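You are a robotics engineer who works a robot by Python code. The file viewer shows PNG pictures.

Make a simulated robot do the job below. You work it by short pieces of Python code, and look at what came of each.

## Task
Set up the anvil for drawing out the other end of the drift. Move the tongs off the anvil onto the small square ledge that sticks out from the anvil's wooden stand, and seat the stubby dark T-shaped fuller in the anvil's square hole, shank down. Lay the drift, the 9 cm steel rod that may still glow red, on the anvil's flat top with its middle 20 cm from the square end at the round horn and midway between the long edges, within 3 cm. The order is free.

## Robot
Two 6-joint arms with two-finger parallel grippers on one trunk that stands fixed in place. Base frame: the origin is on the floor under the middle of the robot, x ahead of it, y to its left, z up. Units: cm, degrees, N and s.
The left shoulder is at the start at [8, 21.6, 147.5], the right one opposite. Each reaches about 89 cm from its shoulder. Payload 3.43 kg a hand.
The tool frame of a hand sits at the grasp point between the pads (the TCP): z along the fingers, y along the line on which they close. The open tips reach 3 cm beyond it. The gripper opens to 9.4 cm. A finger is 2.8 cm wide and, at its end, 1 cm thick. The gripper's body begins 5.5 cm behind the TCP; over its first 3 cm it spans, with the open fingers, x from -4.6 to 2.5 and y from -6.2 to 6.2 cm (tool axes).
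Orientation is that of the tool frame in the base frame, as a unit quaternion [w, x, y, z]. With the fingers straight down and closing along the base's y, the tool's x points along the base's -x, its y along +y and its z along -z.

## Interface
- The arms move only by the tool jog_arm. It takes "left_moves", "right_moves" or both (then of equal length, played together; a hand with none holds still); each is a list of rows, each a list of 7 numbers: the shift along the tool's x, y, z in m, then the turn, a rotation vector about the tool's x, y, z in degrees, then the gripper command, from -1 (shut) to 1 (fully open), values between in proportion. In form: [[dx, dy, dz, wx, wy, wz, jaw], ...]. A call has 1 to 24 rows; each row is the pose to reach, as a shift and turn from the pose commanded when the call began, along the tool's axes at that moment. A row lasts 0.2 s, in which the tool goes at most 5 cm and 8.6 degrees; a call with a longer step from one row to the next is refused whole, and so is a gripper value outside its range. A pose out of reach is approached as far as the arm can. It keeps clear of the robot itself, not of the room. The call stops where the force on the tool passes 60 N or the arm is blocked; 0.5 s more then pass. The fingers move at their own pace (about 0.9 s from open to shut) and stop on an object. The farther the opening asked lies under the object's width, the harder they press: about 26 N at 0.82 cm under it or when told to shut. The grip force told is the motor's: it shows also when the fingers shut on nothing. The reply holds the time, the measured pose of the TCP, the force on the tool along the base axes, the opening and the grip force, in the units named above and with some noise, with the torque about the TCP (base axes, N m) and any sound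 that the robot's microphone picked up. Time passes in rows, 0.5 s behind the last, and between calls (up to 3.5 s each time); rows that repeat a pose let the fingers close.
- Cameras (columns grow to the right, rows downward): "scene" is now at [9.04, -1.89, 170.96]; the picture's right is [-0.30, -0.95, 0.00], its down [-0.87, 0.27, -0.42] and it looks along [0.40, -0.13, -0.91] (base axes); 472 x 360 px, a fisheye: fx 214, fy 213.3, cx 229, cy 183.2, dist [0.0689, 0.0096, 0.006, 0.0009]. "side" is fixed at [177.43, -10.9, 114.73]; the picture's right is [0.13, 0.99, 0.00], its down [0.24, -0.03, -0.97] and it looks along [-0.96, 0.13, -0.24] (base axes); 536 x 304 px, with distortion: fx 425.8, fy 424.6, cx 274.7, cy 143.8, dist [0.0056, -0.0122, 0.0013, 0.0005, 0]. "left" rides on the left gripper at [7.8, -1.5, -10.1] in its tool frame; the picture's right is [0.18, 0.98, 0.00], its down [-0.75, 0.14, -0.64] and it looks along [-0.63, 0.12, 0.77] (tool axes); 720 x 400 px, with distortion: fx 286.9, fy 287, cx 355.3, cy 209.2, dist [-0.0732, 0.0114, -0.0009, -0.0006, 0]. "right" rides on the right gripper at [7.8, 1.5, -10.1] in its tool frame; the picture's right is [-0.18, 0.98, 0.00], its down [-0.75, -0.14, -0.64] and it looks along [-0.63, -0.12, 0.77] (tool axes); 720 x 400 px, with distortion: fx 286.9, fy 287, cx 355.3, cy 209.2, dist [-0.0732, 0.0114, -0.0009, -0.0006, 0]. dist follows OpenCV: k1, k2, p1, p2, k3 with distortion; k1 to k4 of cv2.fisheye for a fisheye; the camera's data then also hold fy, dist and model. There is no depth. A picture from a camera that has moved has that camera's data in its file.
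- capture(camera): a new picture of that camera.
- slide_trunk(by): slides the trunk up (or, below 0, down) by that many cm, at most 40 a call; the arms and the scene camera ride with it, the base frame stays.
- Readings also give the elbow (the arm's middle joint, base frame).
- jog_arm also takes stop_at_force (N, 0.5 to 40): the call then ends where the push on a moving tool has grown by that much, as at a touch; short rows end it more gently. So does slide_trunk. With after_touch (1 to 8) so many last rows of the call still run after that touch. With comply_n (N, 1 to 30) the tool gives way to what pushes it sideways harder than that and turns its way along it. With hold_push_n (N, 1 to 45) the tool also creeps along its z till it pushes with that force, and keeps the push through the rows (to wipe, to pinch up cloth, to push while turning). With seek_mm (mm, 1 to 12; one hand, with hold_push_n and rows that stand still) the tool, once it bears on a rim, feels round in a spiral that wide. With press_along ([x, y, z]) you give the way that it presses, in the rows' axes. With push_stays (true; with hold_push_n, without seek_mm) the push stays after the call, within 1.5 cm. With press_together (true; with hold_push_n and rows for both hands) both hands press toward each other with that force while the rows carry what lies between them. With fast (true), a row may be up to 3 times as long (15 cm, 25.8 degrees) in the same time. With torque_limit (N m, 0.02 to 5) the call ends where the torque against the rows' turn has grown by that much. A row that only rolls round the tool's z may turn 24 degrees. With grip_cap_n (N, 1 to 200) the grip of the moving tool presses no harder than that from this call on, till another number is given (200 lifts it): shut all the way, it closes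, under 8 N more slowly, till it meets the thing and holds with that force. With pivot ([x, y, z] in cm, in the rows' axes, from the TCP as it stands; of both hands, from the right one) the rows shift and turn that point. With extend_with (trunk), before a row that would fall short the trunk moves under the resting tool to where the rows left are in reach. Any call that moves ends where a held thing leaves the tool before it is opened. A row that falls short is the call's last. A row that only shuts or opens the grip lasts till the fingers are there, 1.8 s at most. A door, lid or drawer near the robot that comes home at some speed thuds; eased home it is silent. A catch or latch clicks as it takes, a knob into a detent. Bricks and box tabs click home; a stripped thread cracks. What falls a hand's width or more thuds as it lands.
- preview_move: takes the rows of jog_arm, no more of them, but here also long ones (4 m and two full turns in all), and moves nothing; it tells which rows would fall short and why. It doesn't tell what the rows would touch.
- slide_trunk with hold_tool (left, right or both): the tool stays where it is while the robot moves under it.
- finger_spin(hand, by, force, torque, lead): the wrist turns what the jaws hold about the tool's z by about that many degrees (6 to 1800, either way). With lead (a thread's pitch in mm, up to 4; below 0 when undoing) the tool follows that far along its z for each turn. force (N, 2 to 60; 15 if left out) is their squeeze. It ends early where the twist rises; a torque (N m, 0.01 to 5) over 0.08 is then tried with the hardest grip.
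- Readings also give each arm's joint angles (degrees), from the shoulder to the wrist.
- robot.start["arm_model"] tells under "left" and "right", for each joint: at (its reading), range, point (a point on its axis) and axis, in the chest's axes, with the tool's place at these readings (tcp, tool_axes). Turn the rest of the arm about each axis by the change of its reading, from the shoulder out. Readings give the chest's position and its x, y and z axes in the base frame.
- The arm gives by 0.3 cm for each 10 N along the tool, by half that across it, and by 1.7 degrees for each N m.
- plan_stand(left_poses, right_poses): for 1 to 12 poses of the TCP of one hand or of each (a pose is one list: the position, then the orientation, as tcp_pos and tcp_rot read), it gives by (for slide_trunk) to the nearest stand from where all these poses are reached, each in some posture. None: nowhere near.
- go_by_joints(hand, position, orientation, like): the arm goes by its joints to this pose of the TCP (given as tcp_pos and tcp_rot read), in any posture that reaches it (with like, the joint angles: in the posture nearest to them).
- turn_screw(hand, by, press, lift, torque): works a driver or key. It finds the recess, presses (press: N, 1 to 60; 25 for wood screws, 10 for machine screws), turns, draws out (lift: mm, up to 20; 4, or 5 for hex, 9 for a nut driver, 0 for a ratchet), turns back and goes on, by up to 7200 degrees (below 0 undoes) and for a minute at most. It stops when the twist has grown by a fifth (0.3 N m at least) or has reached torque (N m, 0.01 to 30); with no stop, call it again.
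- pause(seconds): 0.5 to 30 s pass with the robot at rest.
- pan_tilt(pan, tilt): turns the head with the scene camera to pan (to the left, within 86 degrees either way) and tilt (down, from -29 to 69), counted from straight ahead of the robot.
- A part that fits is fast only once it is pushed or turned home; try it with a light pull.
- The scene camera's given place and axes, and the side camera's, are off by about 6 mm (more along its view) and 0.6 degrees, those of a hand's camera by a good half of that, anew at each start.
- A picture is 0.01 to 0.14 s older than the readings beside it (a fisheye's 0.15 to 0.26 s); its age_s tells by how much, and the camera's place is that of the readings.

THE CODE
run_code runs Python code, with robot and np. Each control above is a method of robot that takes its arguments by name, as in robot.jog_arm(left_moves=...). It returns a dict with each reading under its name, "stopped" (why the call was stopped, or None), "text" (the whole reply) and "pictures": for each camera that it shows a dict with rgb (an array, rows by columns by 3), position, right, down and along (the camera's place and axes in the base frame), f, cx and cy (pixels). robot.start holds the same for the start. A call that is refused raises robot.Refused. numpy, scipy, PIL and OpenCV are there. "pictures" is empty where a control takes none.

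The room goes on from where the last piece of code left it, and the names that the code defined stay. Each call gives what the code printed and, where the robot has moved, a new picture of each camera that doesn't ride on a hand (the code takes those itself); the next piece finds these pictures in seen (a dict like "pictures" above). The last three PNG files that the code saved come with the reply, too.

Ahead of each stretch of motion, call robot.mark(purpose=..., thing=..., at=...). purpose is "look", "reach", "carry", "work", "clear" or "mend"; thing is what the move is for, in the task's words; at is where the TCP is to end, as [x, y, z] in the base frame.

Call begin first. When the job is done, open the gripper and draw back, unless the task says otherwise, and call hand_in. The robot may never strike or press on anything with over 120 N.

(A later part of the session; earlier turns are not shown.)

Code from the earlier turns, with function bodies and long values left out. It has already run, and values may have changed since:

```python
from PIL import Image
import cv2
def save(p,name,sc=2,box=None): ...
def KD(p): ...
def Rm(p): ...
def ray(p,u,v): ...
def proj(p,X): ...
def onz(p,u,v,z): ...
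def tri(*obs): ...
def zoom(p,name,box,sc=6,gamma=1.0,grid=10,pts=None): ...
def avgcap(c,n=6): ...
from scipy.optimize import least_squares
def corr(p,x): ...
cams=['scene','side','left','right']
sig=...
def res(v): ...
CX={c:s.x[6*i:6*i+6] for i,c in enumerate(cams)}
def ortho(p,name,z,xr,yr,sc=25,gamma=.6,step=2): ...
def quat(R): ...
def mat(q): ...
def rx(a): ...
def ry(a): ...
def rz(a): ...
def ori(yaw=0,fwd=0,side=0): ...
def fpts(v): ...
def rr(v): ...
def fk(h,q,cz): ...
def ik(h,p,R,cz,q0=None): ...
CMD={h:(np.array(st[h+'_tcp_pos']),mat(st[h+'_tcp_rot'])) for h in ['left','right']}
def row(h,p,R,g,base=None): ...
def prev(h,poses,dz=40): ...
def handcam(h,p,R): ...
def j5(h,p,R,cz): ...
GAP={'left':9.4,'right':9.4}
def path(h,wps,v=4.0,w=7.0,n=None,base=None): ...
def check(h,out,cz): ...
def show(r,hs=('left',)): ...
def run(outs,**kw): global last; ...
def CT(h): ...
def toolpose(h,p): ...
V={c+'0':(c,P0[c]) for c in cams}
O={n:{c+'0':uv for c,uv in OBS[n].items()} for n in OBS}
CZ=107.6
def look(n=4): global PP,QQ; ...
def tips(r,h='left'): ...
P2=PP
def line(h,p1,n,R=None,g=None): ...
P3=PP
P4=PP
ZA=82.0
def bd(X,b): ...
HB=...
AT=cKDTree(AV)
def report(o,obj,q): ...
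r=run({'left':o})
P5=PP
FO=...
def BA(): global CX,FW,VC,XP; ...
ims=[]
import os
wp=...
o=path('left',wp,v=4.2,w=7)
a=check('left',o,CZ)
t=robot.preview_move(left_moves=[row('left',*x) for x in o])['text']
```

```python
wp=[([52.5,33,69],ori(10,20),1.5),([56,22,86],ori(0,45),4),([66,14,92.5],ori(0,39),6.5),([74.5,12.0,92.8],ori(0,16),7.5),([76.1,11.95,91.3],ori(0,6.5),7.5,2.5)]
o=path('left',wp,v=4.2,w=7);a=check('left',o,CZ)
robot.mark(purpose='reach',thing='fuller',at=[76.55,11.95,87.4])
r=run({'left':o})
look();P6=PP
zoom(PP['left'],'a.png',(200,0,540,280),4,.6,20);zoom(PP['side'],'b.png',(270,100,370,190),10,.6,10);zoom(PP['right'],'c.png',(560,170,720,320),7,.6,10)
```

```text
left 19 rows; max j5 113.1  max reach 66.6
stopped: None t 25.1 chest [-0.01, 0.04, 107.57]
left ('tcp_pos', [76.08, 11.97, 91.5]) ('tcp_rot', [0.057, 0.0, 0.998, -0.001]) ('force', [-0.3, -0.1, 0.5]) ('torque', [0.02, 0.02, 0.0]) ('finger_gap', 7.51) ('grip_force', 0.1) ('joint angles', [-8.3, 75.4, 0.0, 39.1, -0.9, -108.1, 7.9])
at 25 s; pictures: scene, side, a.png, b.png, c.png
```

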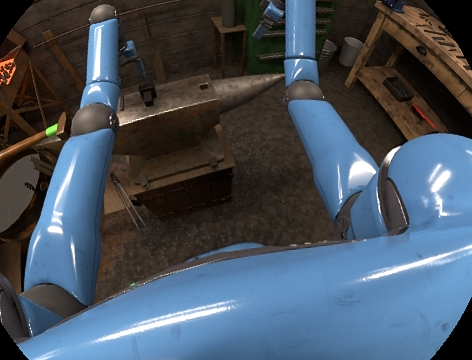

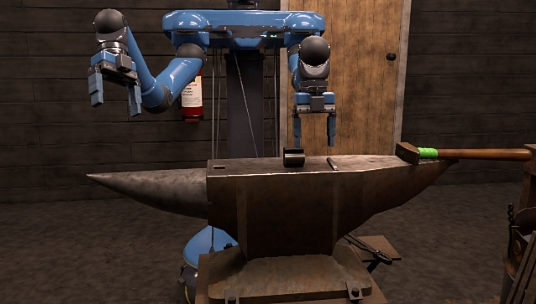

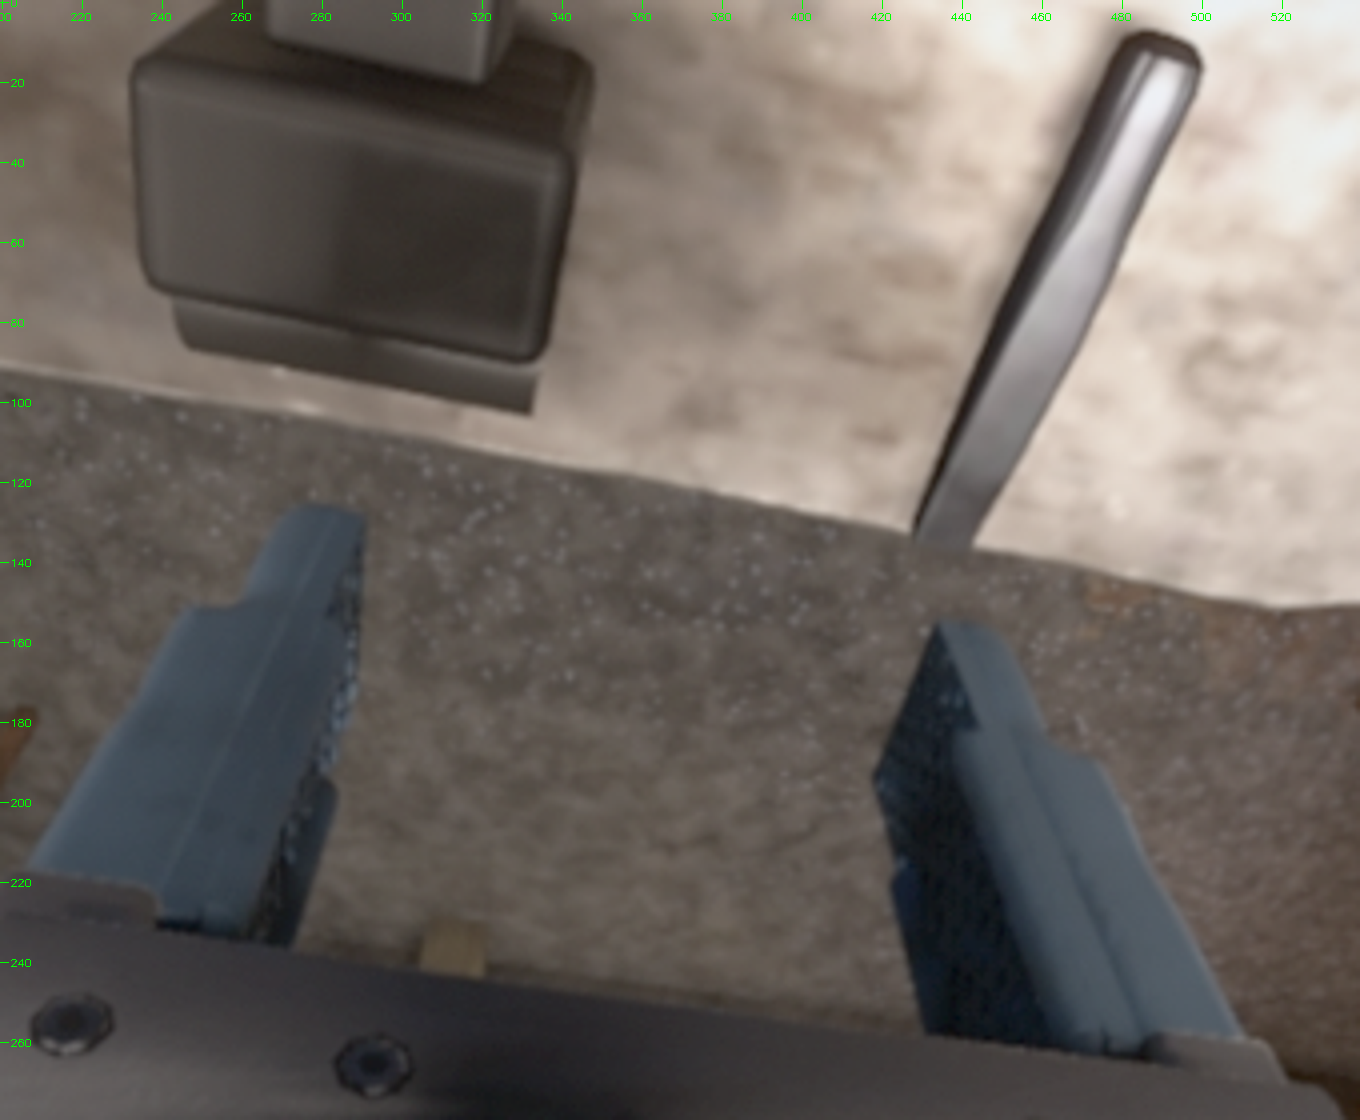

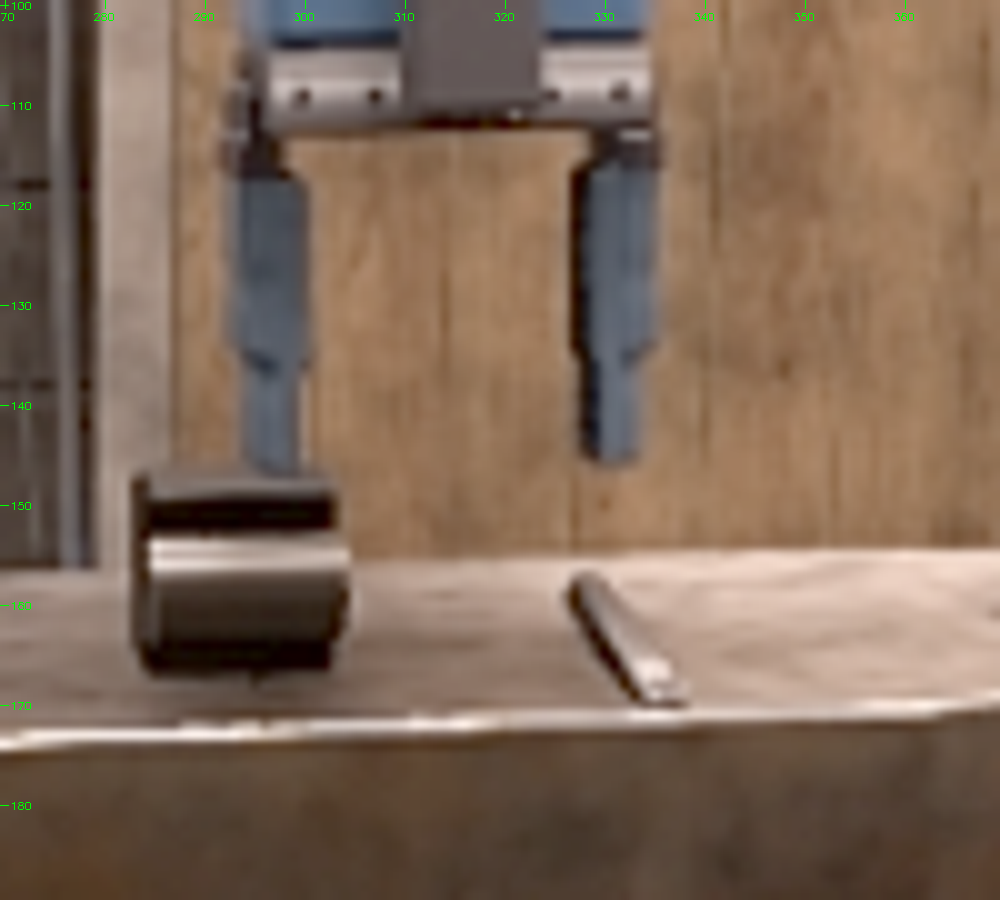

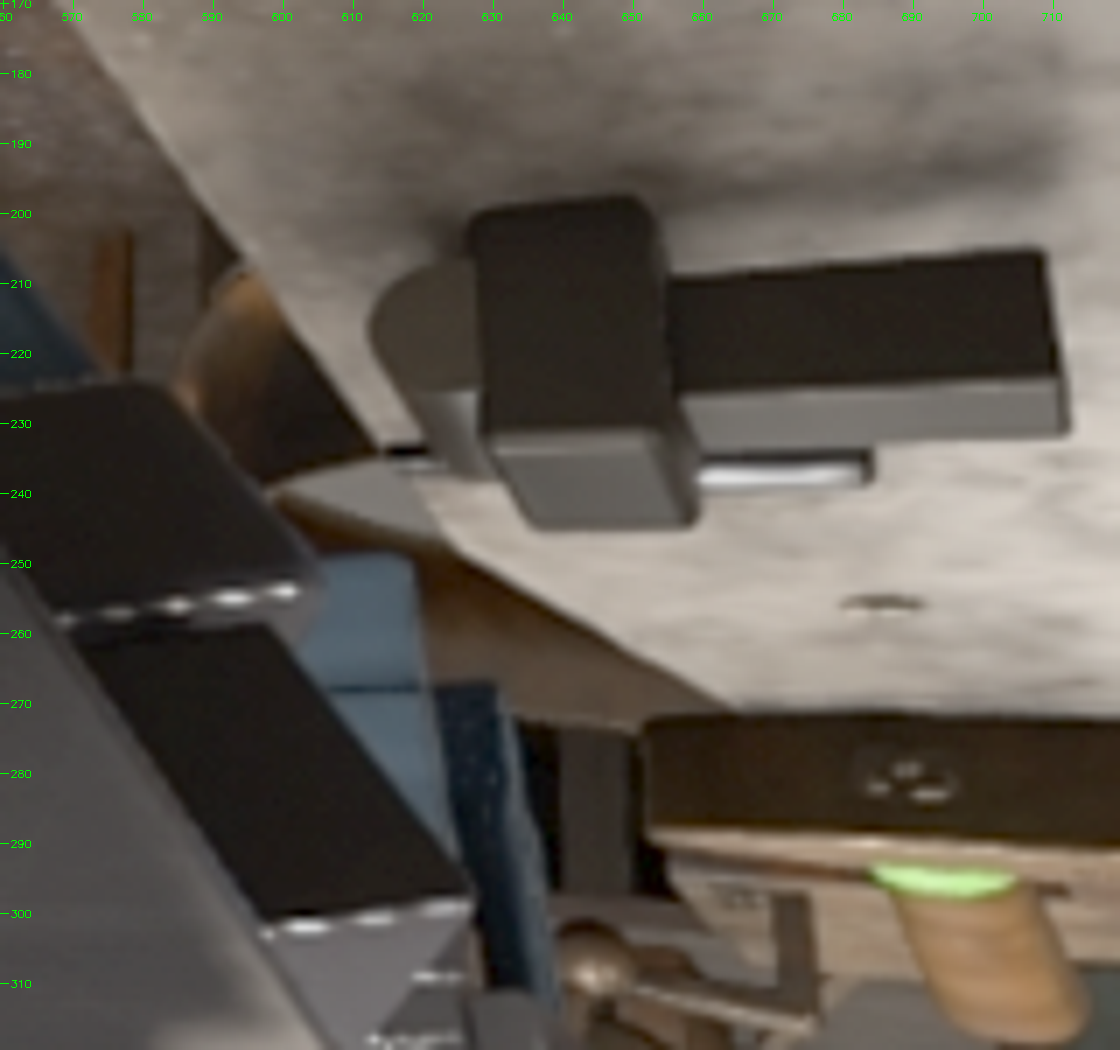

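```python
print(r['text'])
def fmodel(v):
    x0,yc,L,H,T,s_,ln,yw=v;c=np.array([x0,yc,ZA+H/2]);E=[]
    for (a,b,hy,hz) in [(0,T,L/2,H/2),(-ln,0,s_/2,s_/2)]:
        C=np.array([[x,y,z] for x in(a,b) for y in(-hy,hy) for z in(-hz,hz)])@rz(yw).T+c
        E+=[(C[i],C[j]) for i in range(8) for j in range(i) if bin(i^j).count('1')==1]
    return E
def over(p,name,box,sc,E,gamma=.6):
    zoom(p,name,box,sc,gamma,10 if sc>4 else 20);a=np.array(Image.open(name))
    for A,B in E:
        uv=(proj(p,np.linspace(A,B,6))-box[:2]+.5)*sc;cv2.polylines(a,[np.clip(uv,-1e4,1e4).round().astype(np.int32)],False,(255,0,0),1,cv2.LINE_AA)
    Image.fromarray(a).save(name)
print([onz(QQ['left'],*uv,87.0) for uv in [(232,17),(343,37),(336,90),(235,72)]])
print(tri((QQ['left'],232,17),(QQ['right'],653.5,230.3)),tri((QQ['left'],235,72),(QQ['right'],628.3,231.3),(QQ['side'],284.5,149.5)),tri((QQ['left'],343,37),(QQ['right'],659.7,245)),tri((QQ['left'],336,90),(QQ['right'],635.3,245.3),(QQ['side'],303.3,149)))
print('drift',onz(QQ['left'],488.5,11,82.6),onz(QQ['left'],435,135,82.7),onz(QQ['left'],452,68,82.6),onz(QQ['left'],475,72,82.6))
ortho(QQ['left'],'a.png',87,(66,80),(2,16),60,step=1)
ortho(QQ['left'],'b.png',82.6,(66,80),(10,24),60,step=1)
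```

```text
time_s: 25.1
left_tcp_pos: [76.08, 11.97, 91.5]
left_tcp_rot: [0.057, 0.0, 0.998, -0.001]
left_force: [-0.3, -0.1, 0.5]
left_torque: [0.02, 0.02, 0.0]
left_finger_gap: 7.51
left_grip_force: 0.1
left_joint angles: [-8.3, 75.4, 0.0, 39.1, -0.9, -108.1, 7.9]
left_elbow: [43.62, 16.25, 102.14]
right_tcp_pos: [74.97, -34.95, 100.94]
right_tcp_rot: [0.281, -0.422, 0.859, -0.069]
right_force: [-0.1, 0.7, 0.4]
right_torque: [-0.01, -0.02, -0.02]
right_finger_gap: 9.39
right_grip_force: 0.1
right_joint angles: [15.8, 66.1, 0.0, 73.6, 15.9, -108.5, -58.7]
right_elbow: [41.2, -31.15, 96.24]
left joints allow a turn about the tool's z of: [180.0, -160.0]
trunk travel left (down, up): [-40.8, 43.2]
chest position: [-0.01, 0.04, 107.57]
chest axes: [[1.0, 0.0001, -0.0004], [-0.0001, 1.0, 0.0001], [0.0004, -0.0001, 1.0]]
head pan, tilt: [-17.6, 65.2]
[array([71.01,  5.15, 87.  ]), array([70.94, 10.13, 87.  ]), array([73.47, 10.17, 87.  ]), array([73.5 ,  5.07, 87.  ])]
(array([70.79,  5.17, 87.01]), [0.22, 0.22]) (array([73.3 ,  5.15, 86.97]), [0.2, 0.19, 0.07]) (array([70.76, 10.13, 87.17]), [0.14, 0.14]) (array([73.36, 10.15, 87.02]), [0.1, 0.13, 0.12])
drift [69.09 17.82 82.6 ] [77.27 17.8  82.7 ] [72.5  17.08 82.6 ] [72.41 18.62 82.6 ]
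at 25 s; pictures: a.png, b.png
```

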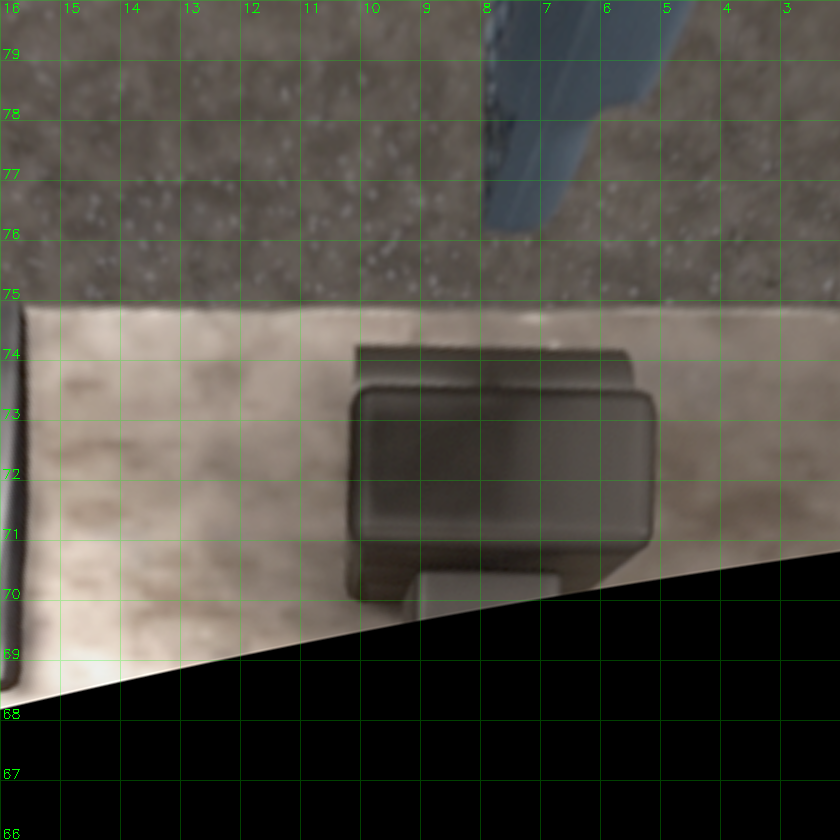

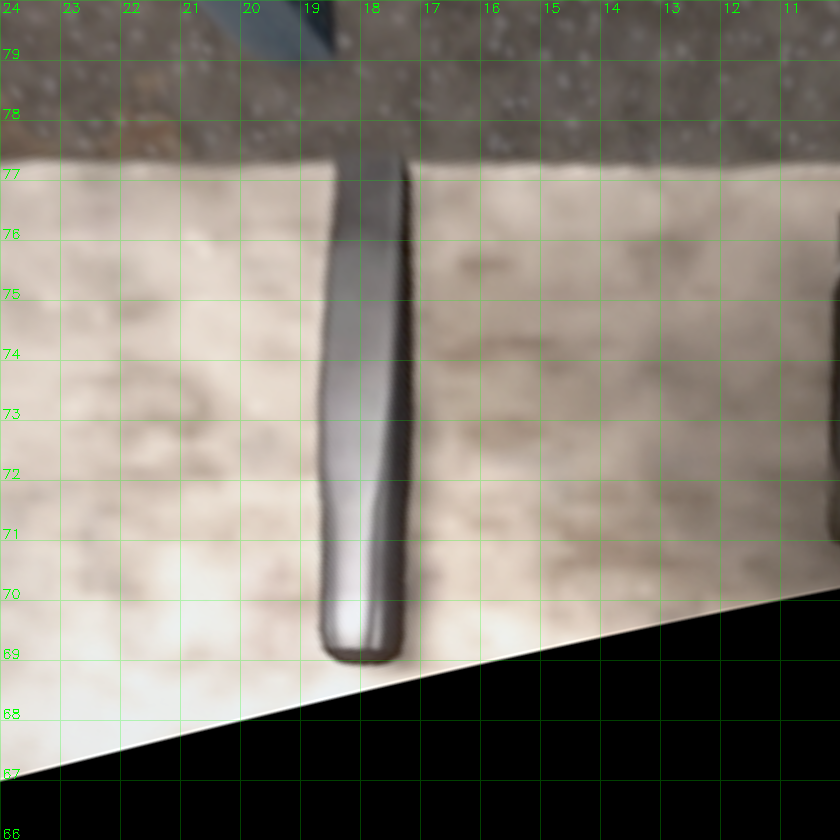

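```python
RF=ori(-1,-1);PF=np.array([73.5,7.62,85.3])
o=path('left',[([74.8,8.0,90.9],ori(-1,5.5),7.5),([73.9,7.65,88],ori(-1,1.5),7.2),(PF,RF,6.8)],v=2.2,w=4);a=check('left',o,CZ)
print([x[0] for x in o])
robot.mark(purpose='reach',thing='fuller',at=[float(x) for x in PF])
r=run({'left':o})
look();P7=PP
E=fmodel([70.95,7.65,5.05,5.0,2.6,2.5,5.0,-1])
over(QQ['left'],'a.png',(200,0,540,280),4,E);over(QQ['side'],'b.png',(250,100,350,190),10,E);over(QQ['right'],'c.png',(560,170,720,320),7,E)
```

```text
left 7 rows; max j5 109.8  max reach 67.3
[array([75.89, 11.04, 91.29]), array([75.42,  9.28, 91.19]), array([74.84,  8.03, 90.93]), array([74.24,  7.73, 89.49]), array([73.79,  7.64, 87.43]), array([73.56,  7.62, 85.96]), array([73.5 ,  7.62, 85.3 ])]
stopped: None t 27.0 chest [-0.01, 0.03, 107.57]
left ('tcp_pos', [73.32, 7.62, 85.4]) ('tcp_rot', [-0.008, 0.008, 1.0, 0.0]) ('force', [-0.2, -0.1, -0.5]) ('torque', [-0.03, 0.01, -0.01]) ('finger_gap', 6.9) ('grip_force', 0.1) ('joint angles', [-11.9, 72.4, 0.0, 34.6, 0.1, -107.7, 11.0])
at 27 s; pictures: scene, side, a.png, b.png, c.png
```

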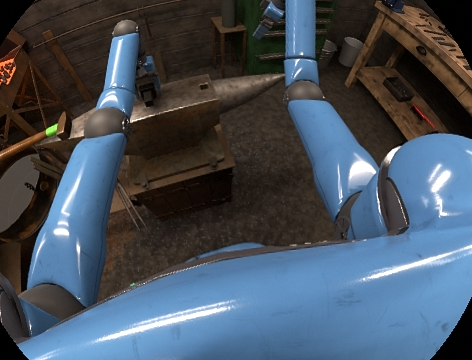

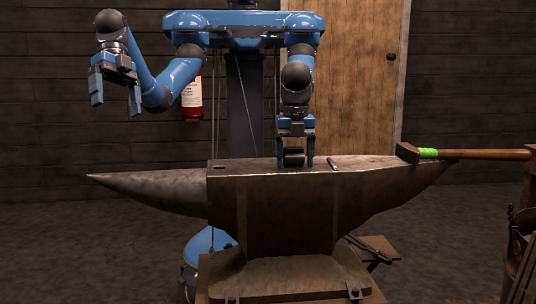

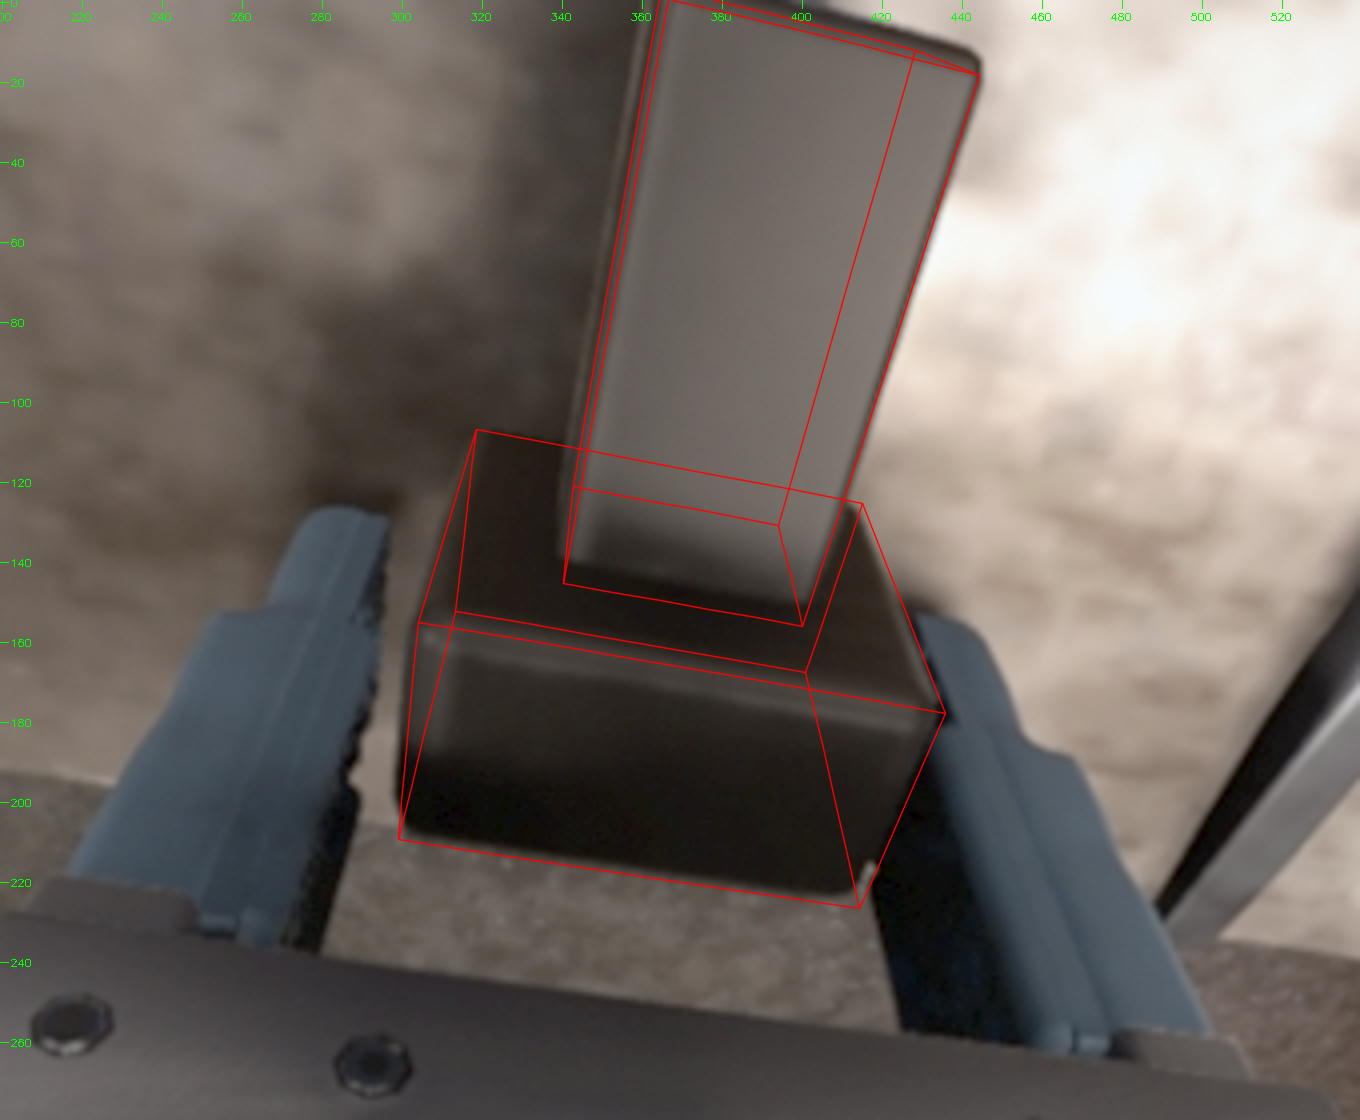

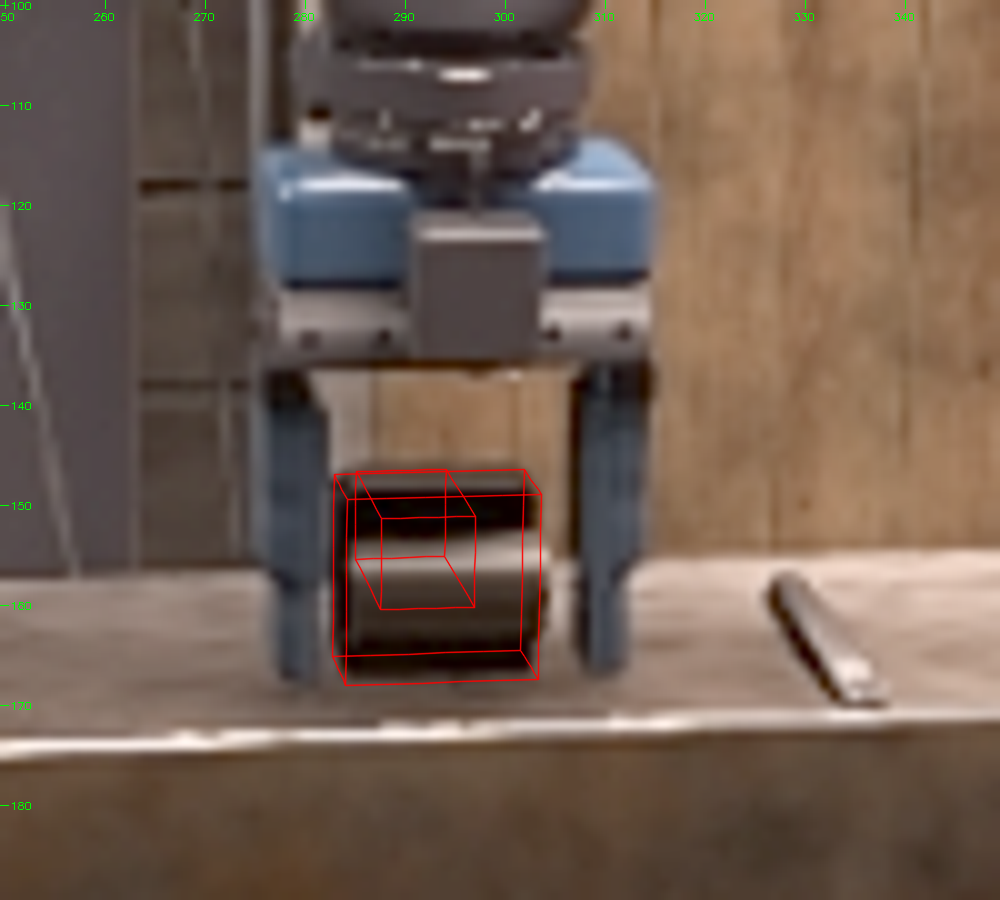

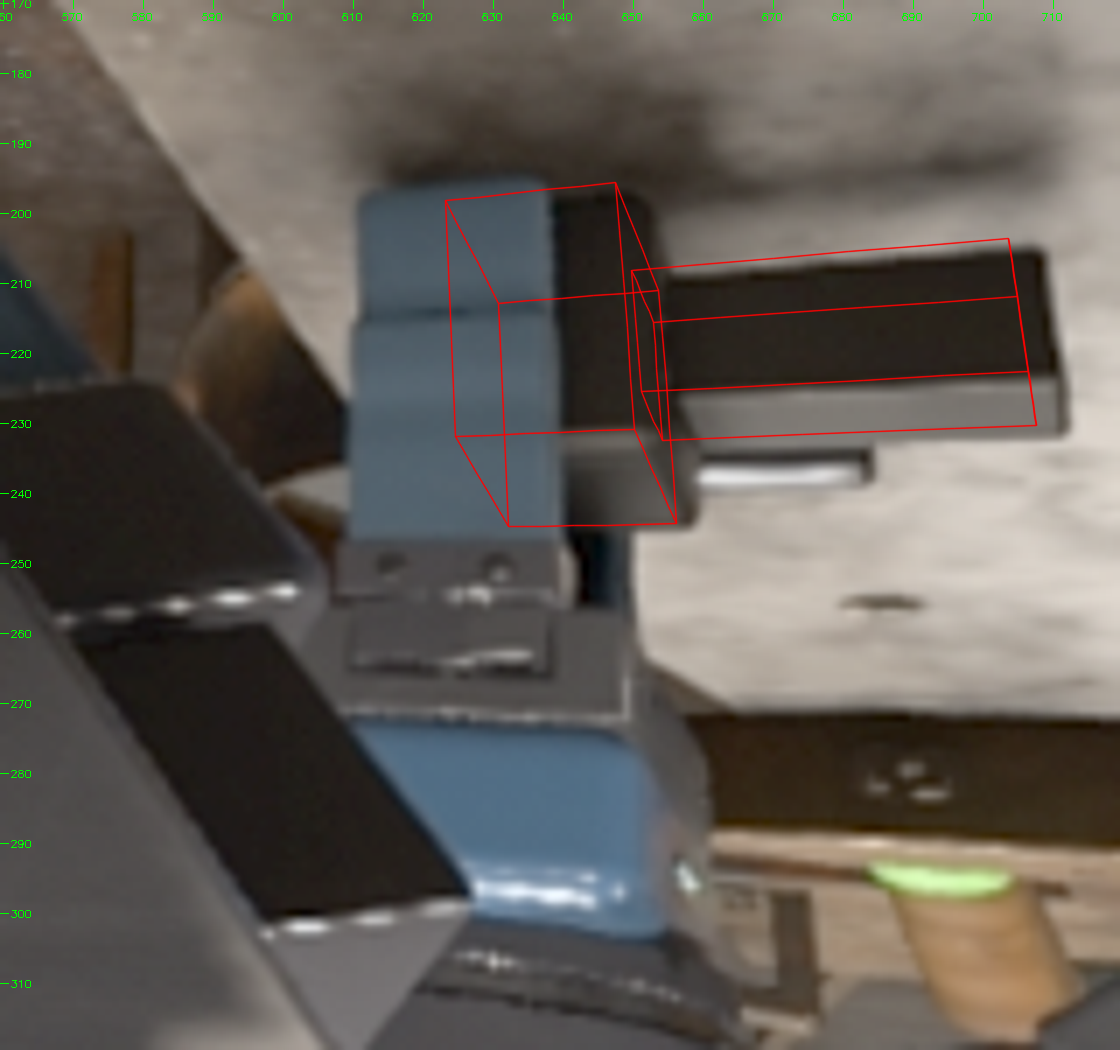

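```python
r=run({'left':[(*CMD['left'],0)]})
look();P8=PP;pf,Rf=toolpose('left',PP['left']);print(pf,Rf)
assert 4.3<r['left_finger_gap']<5.4
robot.mark(purpose='carry',thing='fuller',at=[69.6,-11.6,84.6])
r=run({'left':path('left',[([73.2,7.3,88.6],ori(-1,4),0)],v=1.3)})
look();P9=PP
zoom(P8['left'],'a.png',(200,0,540,280),3,.6,20);zoom(PP['left'],'b.png',(200,0,540,280),3,.6,20);zoom(PP['right'],'c.png',(560,170,720,320),6,.6,10)
```

```text
stopped: None t 28.8 chest [0.02, 0.04, 107.56]
left ('tcp_pos', [73.34, 7.6, 85.45]) ('tcp_rot', [-0.008, 0.009, 1.0, 0.0]) ('force', [0.6, -0.5, -2.2]) ('torque', [0.06, -0.23, -0.02]) ('finger_gap', 5.64) ('grip_force', 26.8) ('joint angles', [-11.9, 72.6, 0.0, 34.1, 0.2, -107.5, 11.0])
[73.69  7.67 85.31] [[-1.    0.02 -0.01]
 [ 0.02  1.   -0.  ]
 [ 0.01 -0.   -1.  ]]
Traceback (most recent call last):
  File "code26", line 4, in <module>
    assert 4.3<r['left_finger_gap']<5.4
           ^^^^^^^^^^^^^^^^^^^^^^^^^^^^
AssertionError
at 29 s; pictures: scene, side
```

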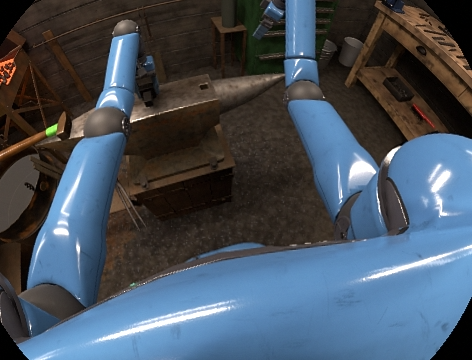

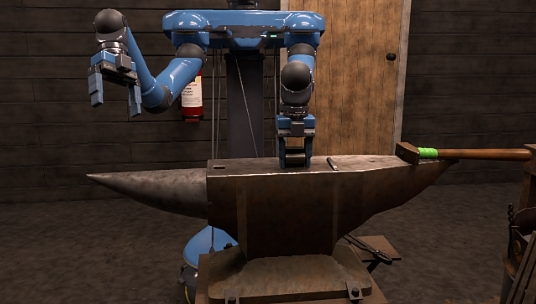

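```python
zoom(P8['left'],'a.png',(200,0,540,280),4,.5,20);zoom(P8['side'],'b.png',(260,120,330,180),14,.5,10);zoom(P8['right'],'c.png',(560,170,720,320),6,.6,10)
for i in range(4):
    c=robot.capture(camera='left');print(c['pictures']['left']['position'],c['pictures']['left']['along'],c.get('left_tcp_pos'),c.get('left_finger_gap'))
```

```text
[65.97  6.32 95.51] [ 0.62  0.11 -0.78] None None
[65.97  6.32 95.51] [ 0.62  0.11 -0.78] None None
[65.97  6.32 95.51] [ 0.62  0.11 -0.78] None None
[65.97  6.32 95.51] [ 0.62  0.11 -0.78] None None
at 29 s; pictures: a.png, b.png, c.png
```

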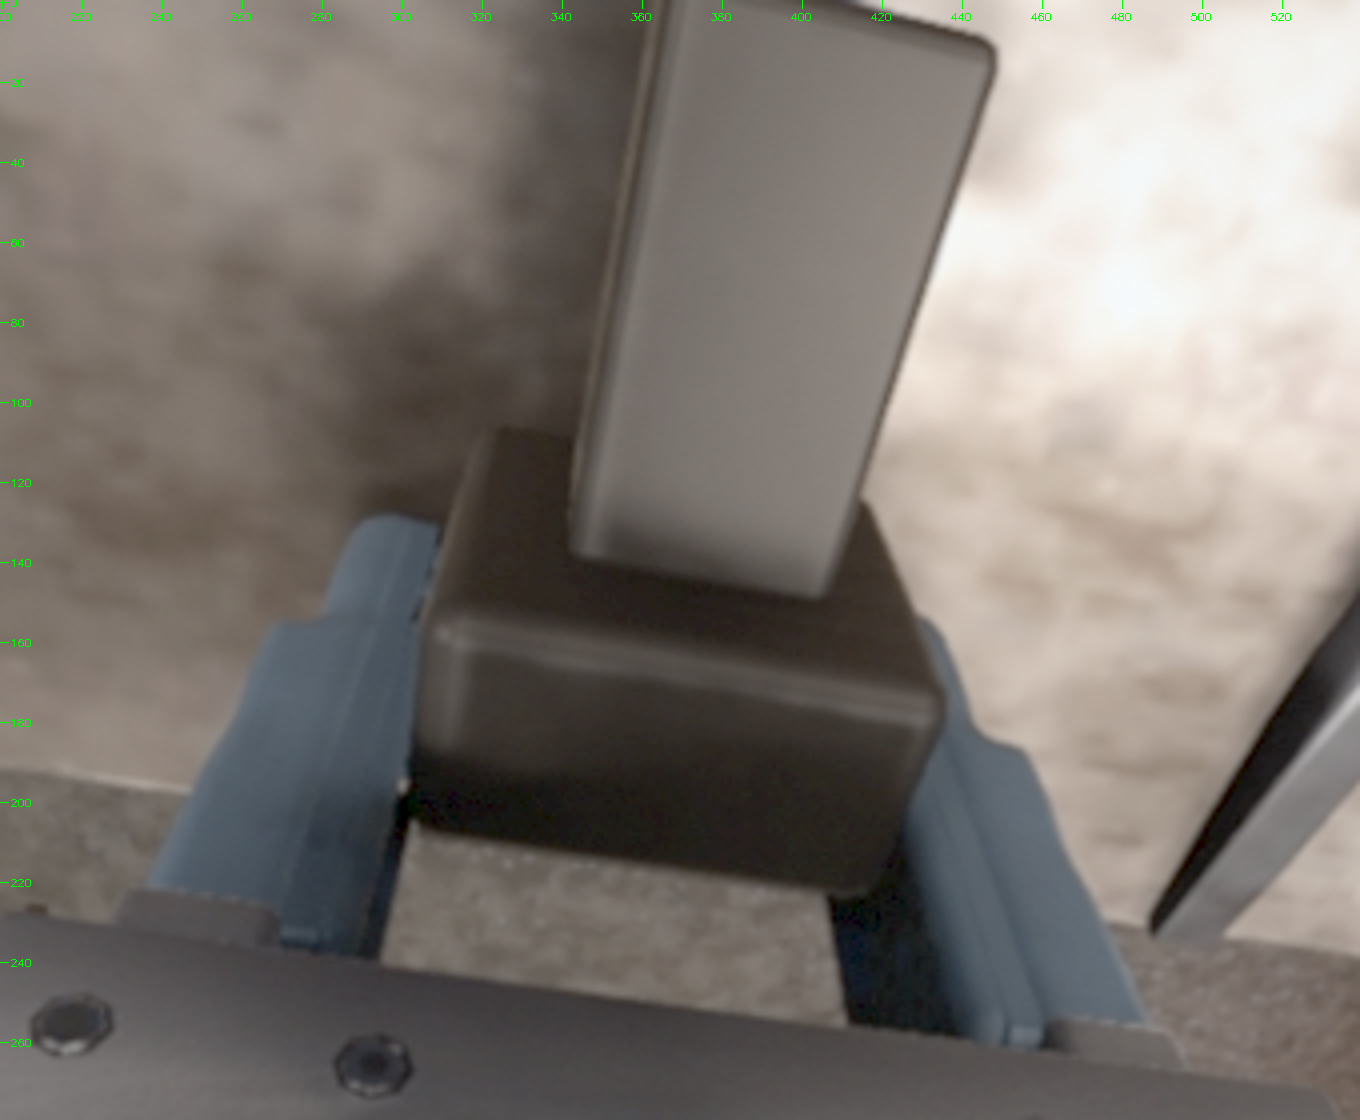

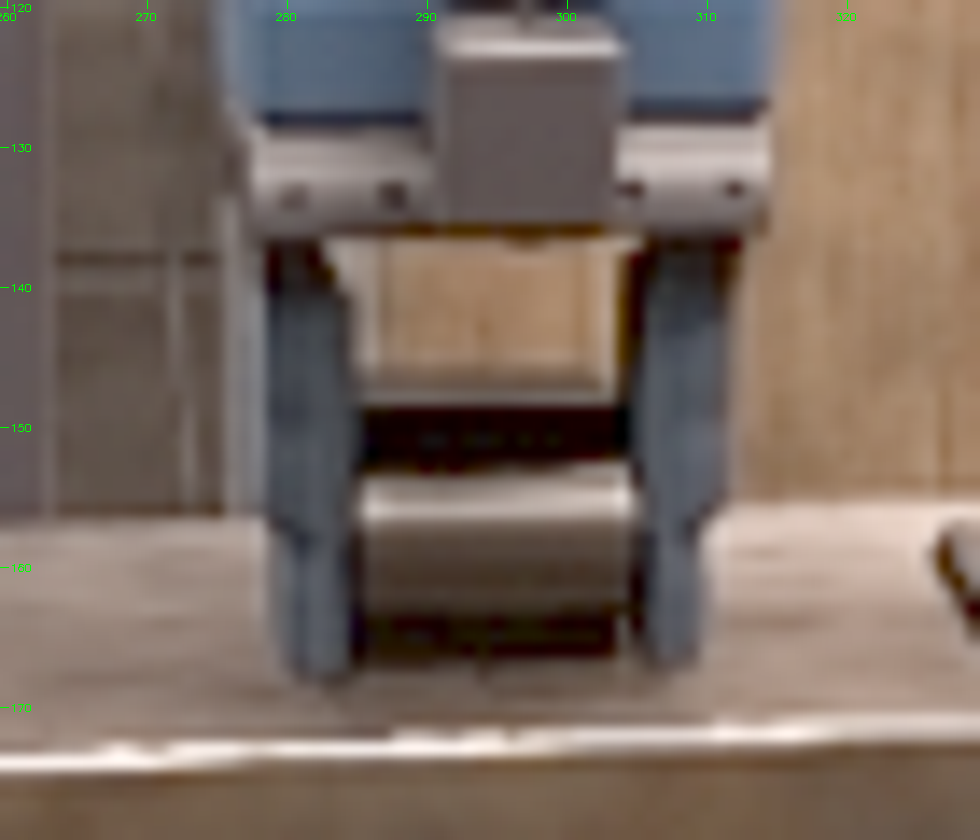

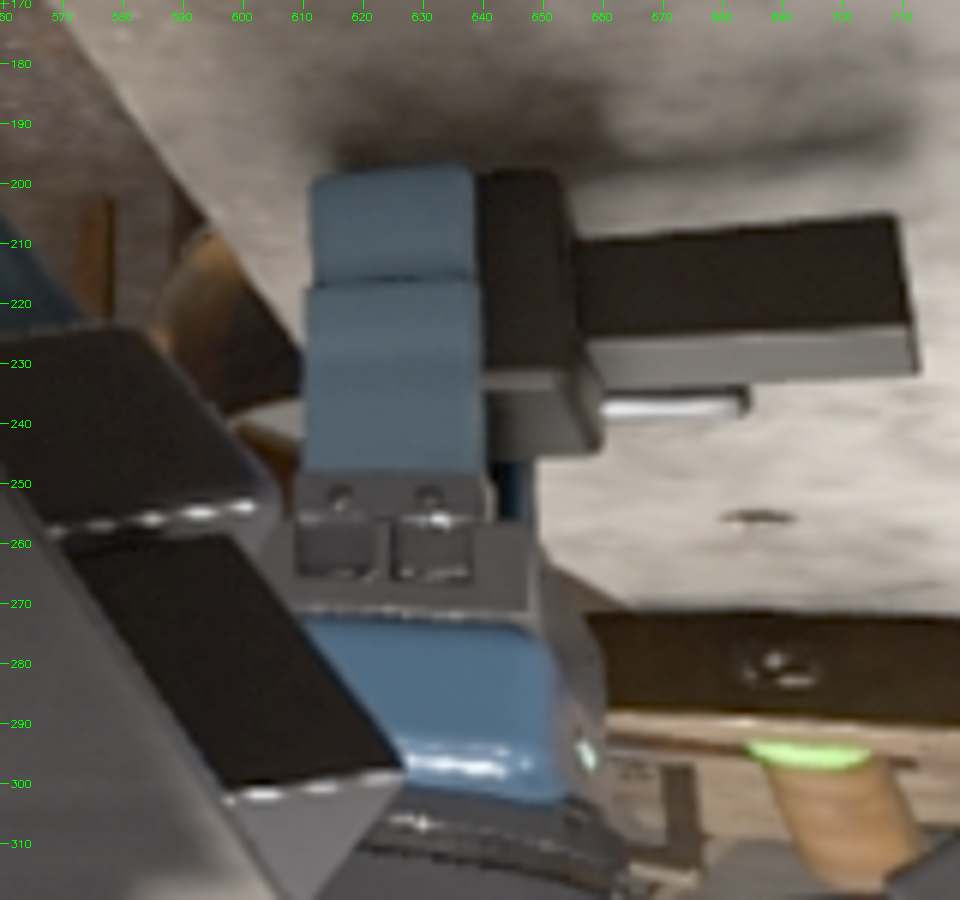

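```python
robot.mark(purpose='carry',thing='fuller',at=[69.6,-11.6,84.6])
r=run({'left':path('left',[([73.0,7.0,88.6],ori(-1,6),0)],v=1.3)})
look();P9=PP
zoom(PP['left'],'a.png',(200,0,540,280),4,.5,20);zoom(PP['right'],'c.png',(560,170,720,320),6,.6,10)
```

```text
stopped: None t 30.1 chest [0.1, -0.07, 107.58]
left ('tcp_pos', [72.99, 7.05, 88.54]) ('tcp_rot', [0.053, 0.009, 0.999, 0.001]) ('force', [1.0, -0.2, -10.2]) ('torque', [-0.01, -0.2, 0.0]) ('finger_gap', 5.64) ('grip_force', 25.9) ('joint angles', [-13.1, 67.1, 0.0, 51.9, -1.6, -112.9, 11.4])
at 30 s; pictures: scene, side, a.png, c.png
```

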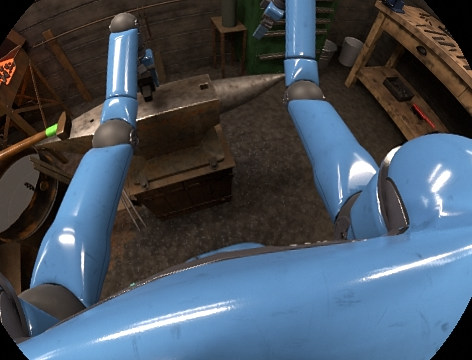

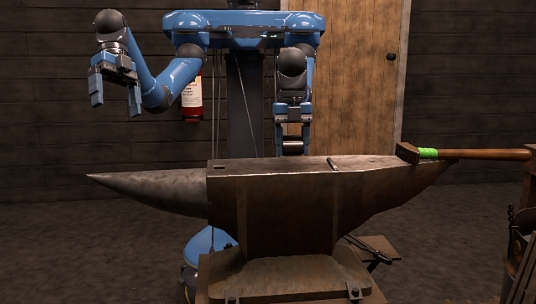

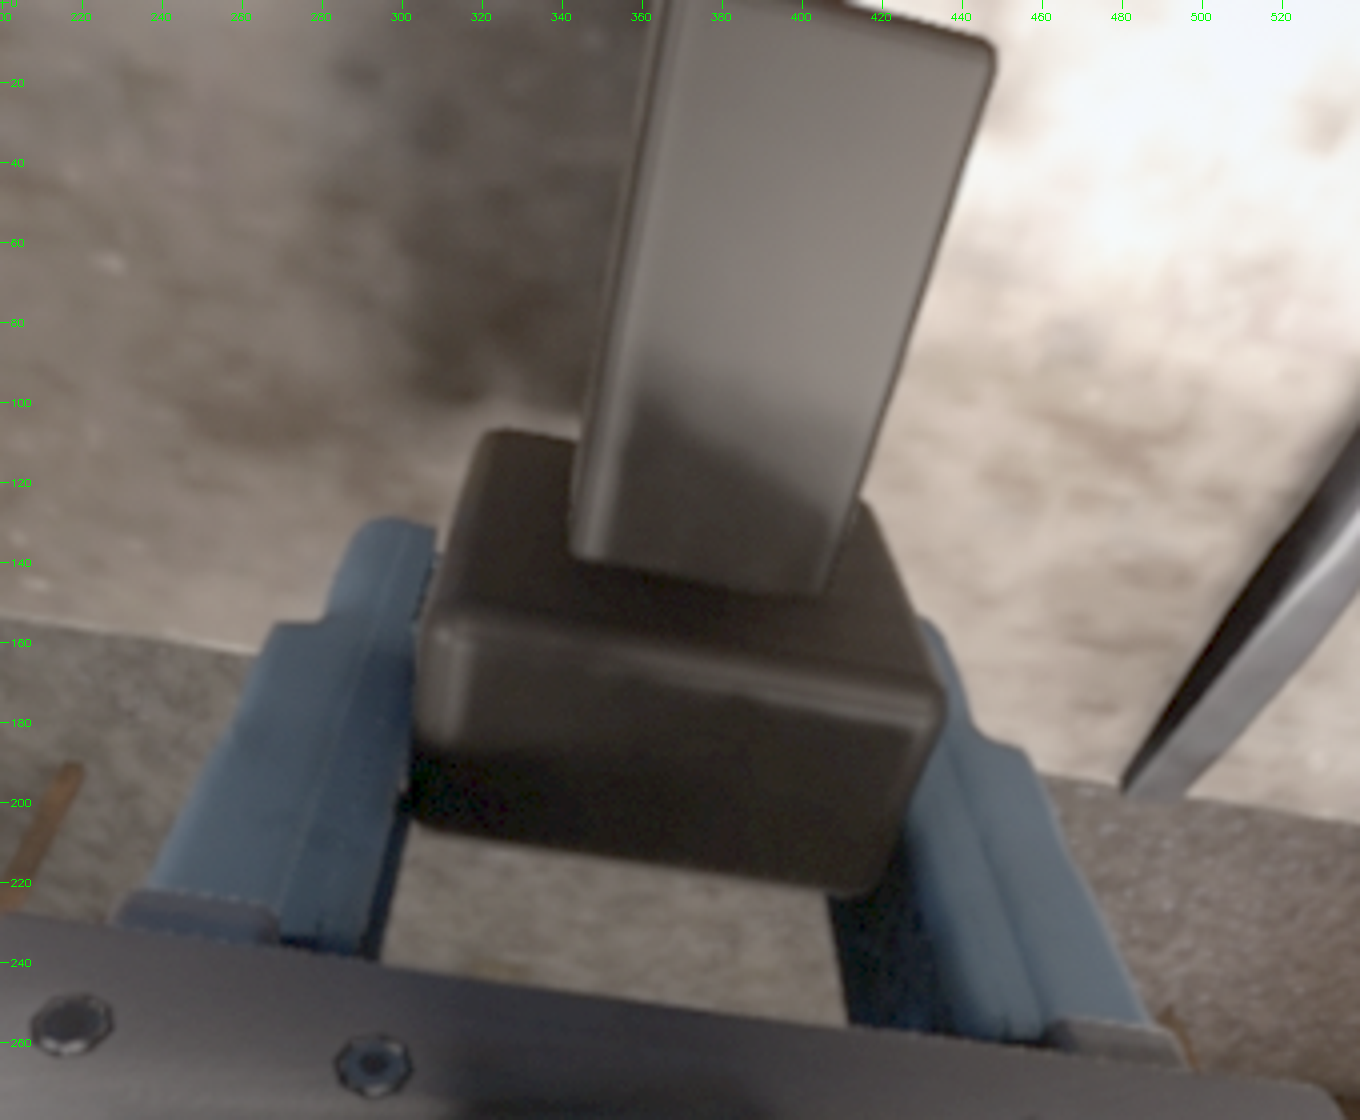

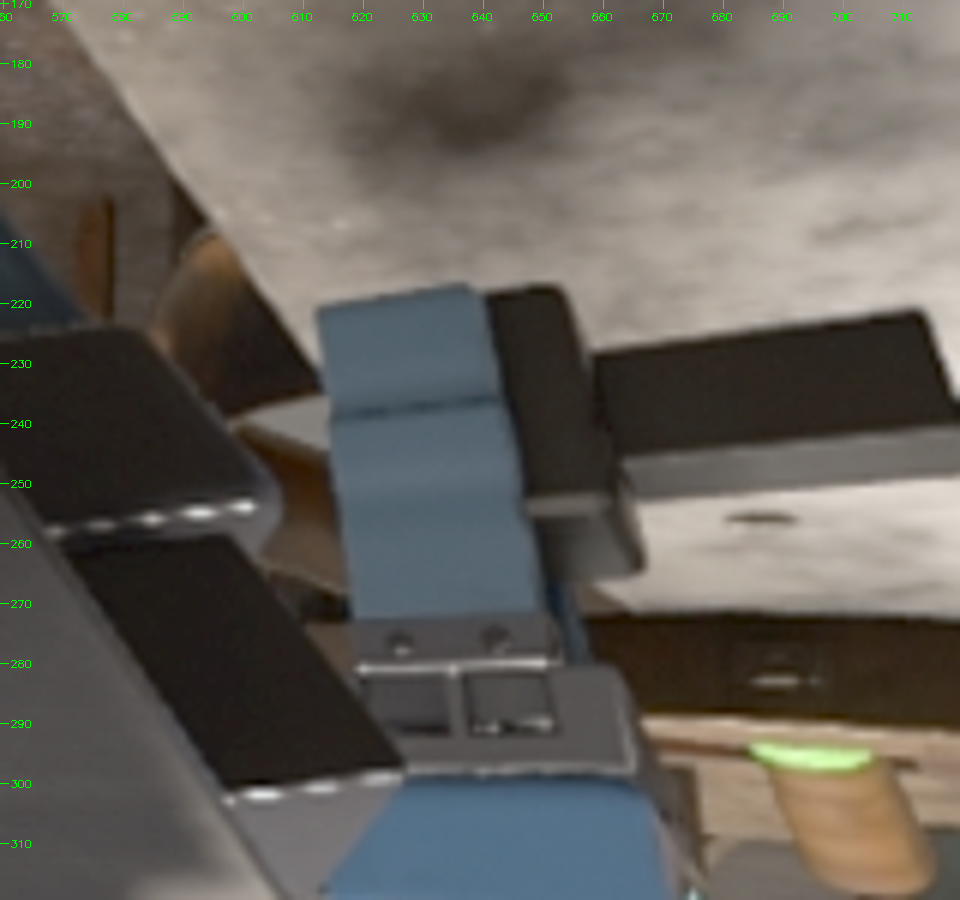

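```python
RI=ori(0,89);PI=np.array([69.58,-11.62,84.6])
o=path('left',[([71.3,-2,92.3],ori(-.5,45),0),([69.8,-10.8,92.2],ori(0,84),0),(PI+[0,0,6.0],RI,0,1.5)],v=3,w=6.5)
FT=np.array([[x,y,z+.87] for x,h in((2.6,2.5),(0,2.5),(7.7,1.3)) for y in(-h,h) for z in(-h,h)])
a=check('left',o,CZ);print([round(float((p+FT@R.T)[:,2].min()),1) for p,R,g in o],[round(float(AT.query(p+HB@R.T)[0].min()),1) for p,R,g in o])
t=robot.preview_move(left_moves=[row('left',*x) for x in o])['text'];print(t)
assert t.startswith('every')
r=run({'left':o})
look();P10=PP
H=np.array([70.45,-11.62]);hs=1.27
C4=[H+[a*hs,b*hs] for a,b in((1,1),(1,-1),(-1,-1),(-1,1))]
EH=[(np.r_[c,82],np.r_[c,88]) for c in C4]+[(np.r_[C4[i],82],np.r_[C4[i-1],82]) for i in range(4)]
over(QQ['left'],'a.png',(200,0,540,280),4,EH,.5);over(QQ['side'],'b.png',(190,115,250,180),14,EH,.5);over(QQ['right'],'c.png',(570,90,720,260),7,EH,.5)
```

```text
left 15 rows; max j5 112.8  max reach 63.8
[85.2, 85.7, 85.8, 85.9, 85.8, 85.6, 85.3, 84.9, 84.6, 84.4, 84.3, 84.3, 84.3, 83.4, 82.9] [3.8, 4.4, 5.2, 5.9, 6.5, 7.0, 7.2, 7.4, 7.6, 7.8, 6.8, 5.7, 4.7, 4.2, 4.0]
every row is in reach
stopped: None t 34.1 chest [0.1, -0.1, 107.59]
left ('tcp_pos', [69.51, -11.63, 90.74]) ('tcp_rot', [0.699, -0.001, 0.715, 0.004]) ('force', [-0.3, -0.8, -9.6]) ('torque', [0.0, 0.05, 0.01]) ('finger_gap', 5.64) ('grip_force', 25.7) ('joint angles', [-39.0, 33.4, 0.0, 85.1, -58.3, -47.9, 48.2])
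at 34 s; pictures: scene, side, a.png, b.png, c.png
```

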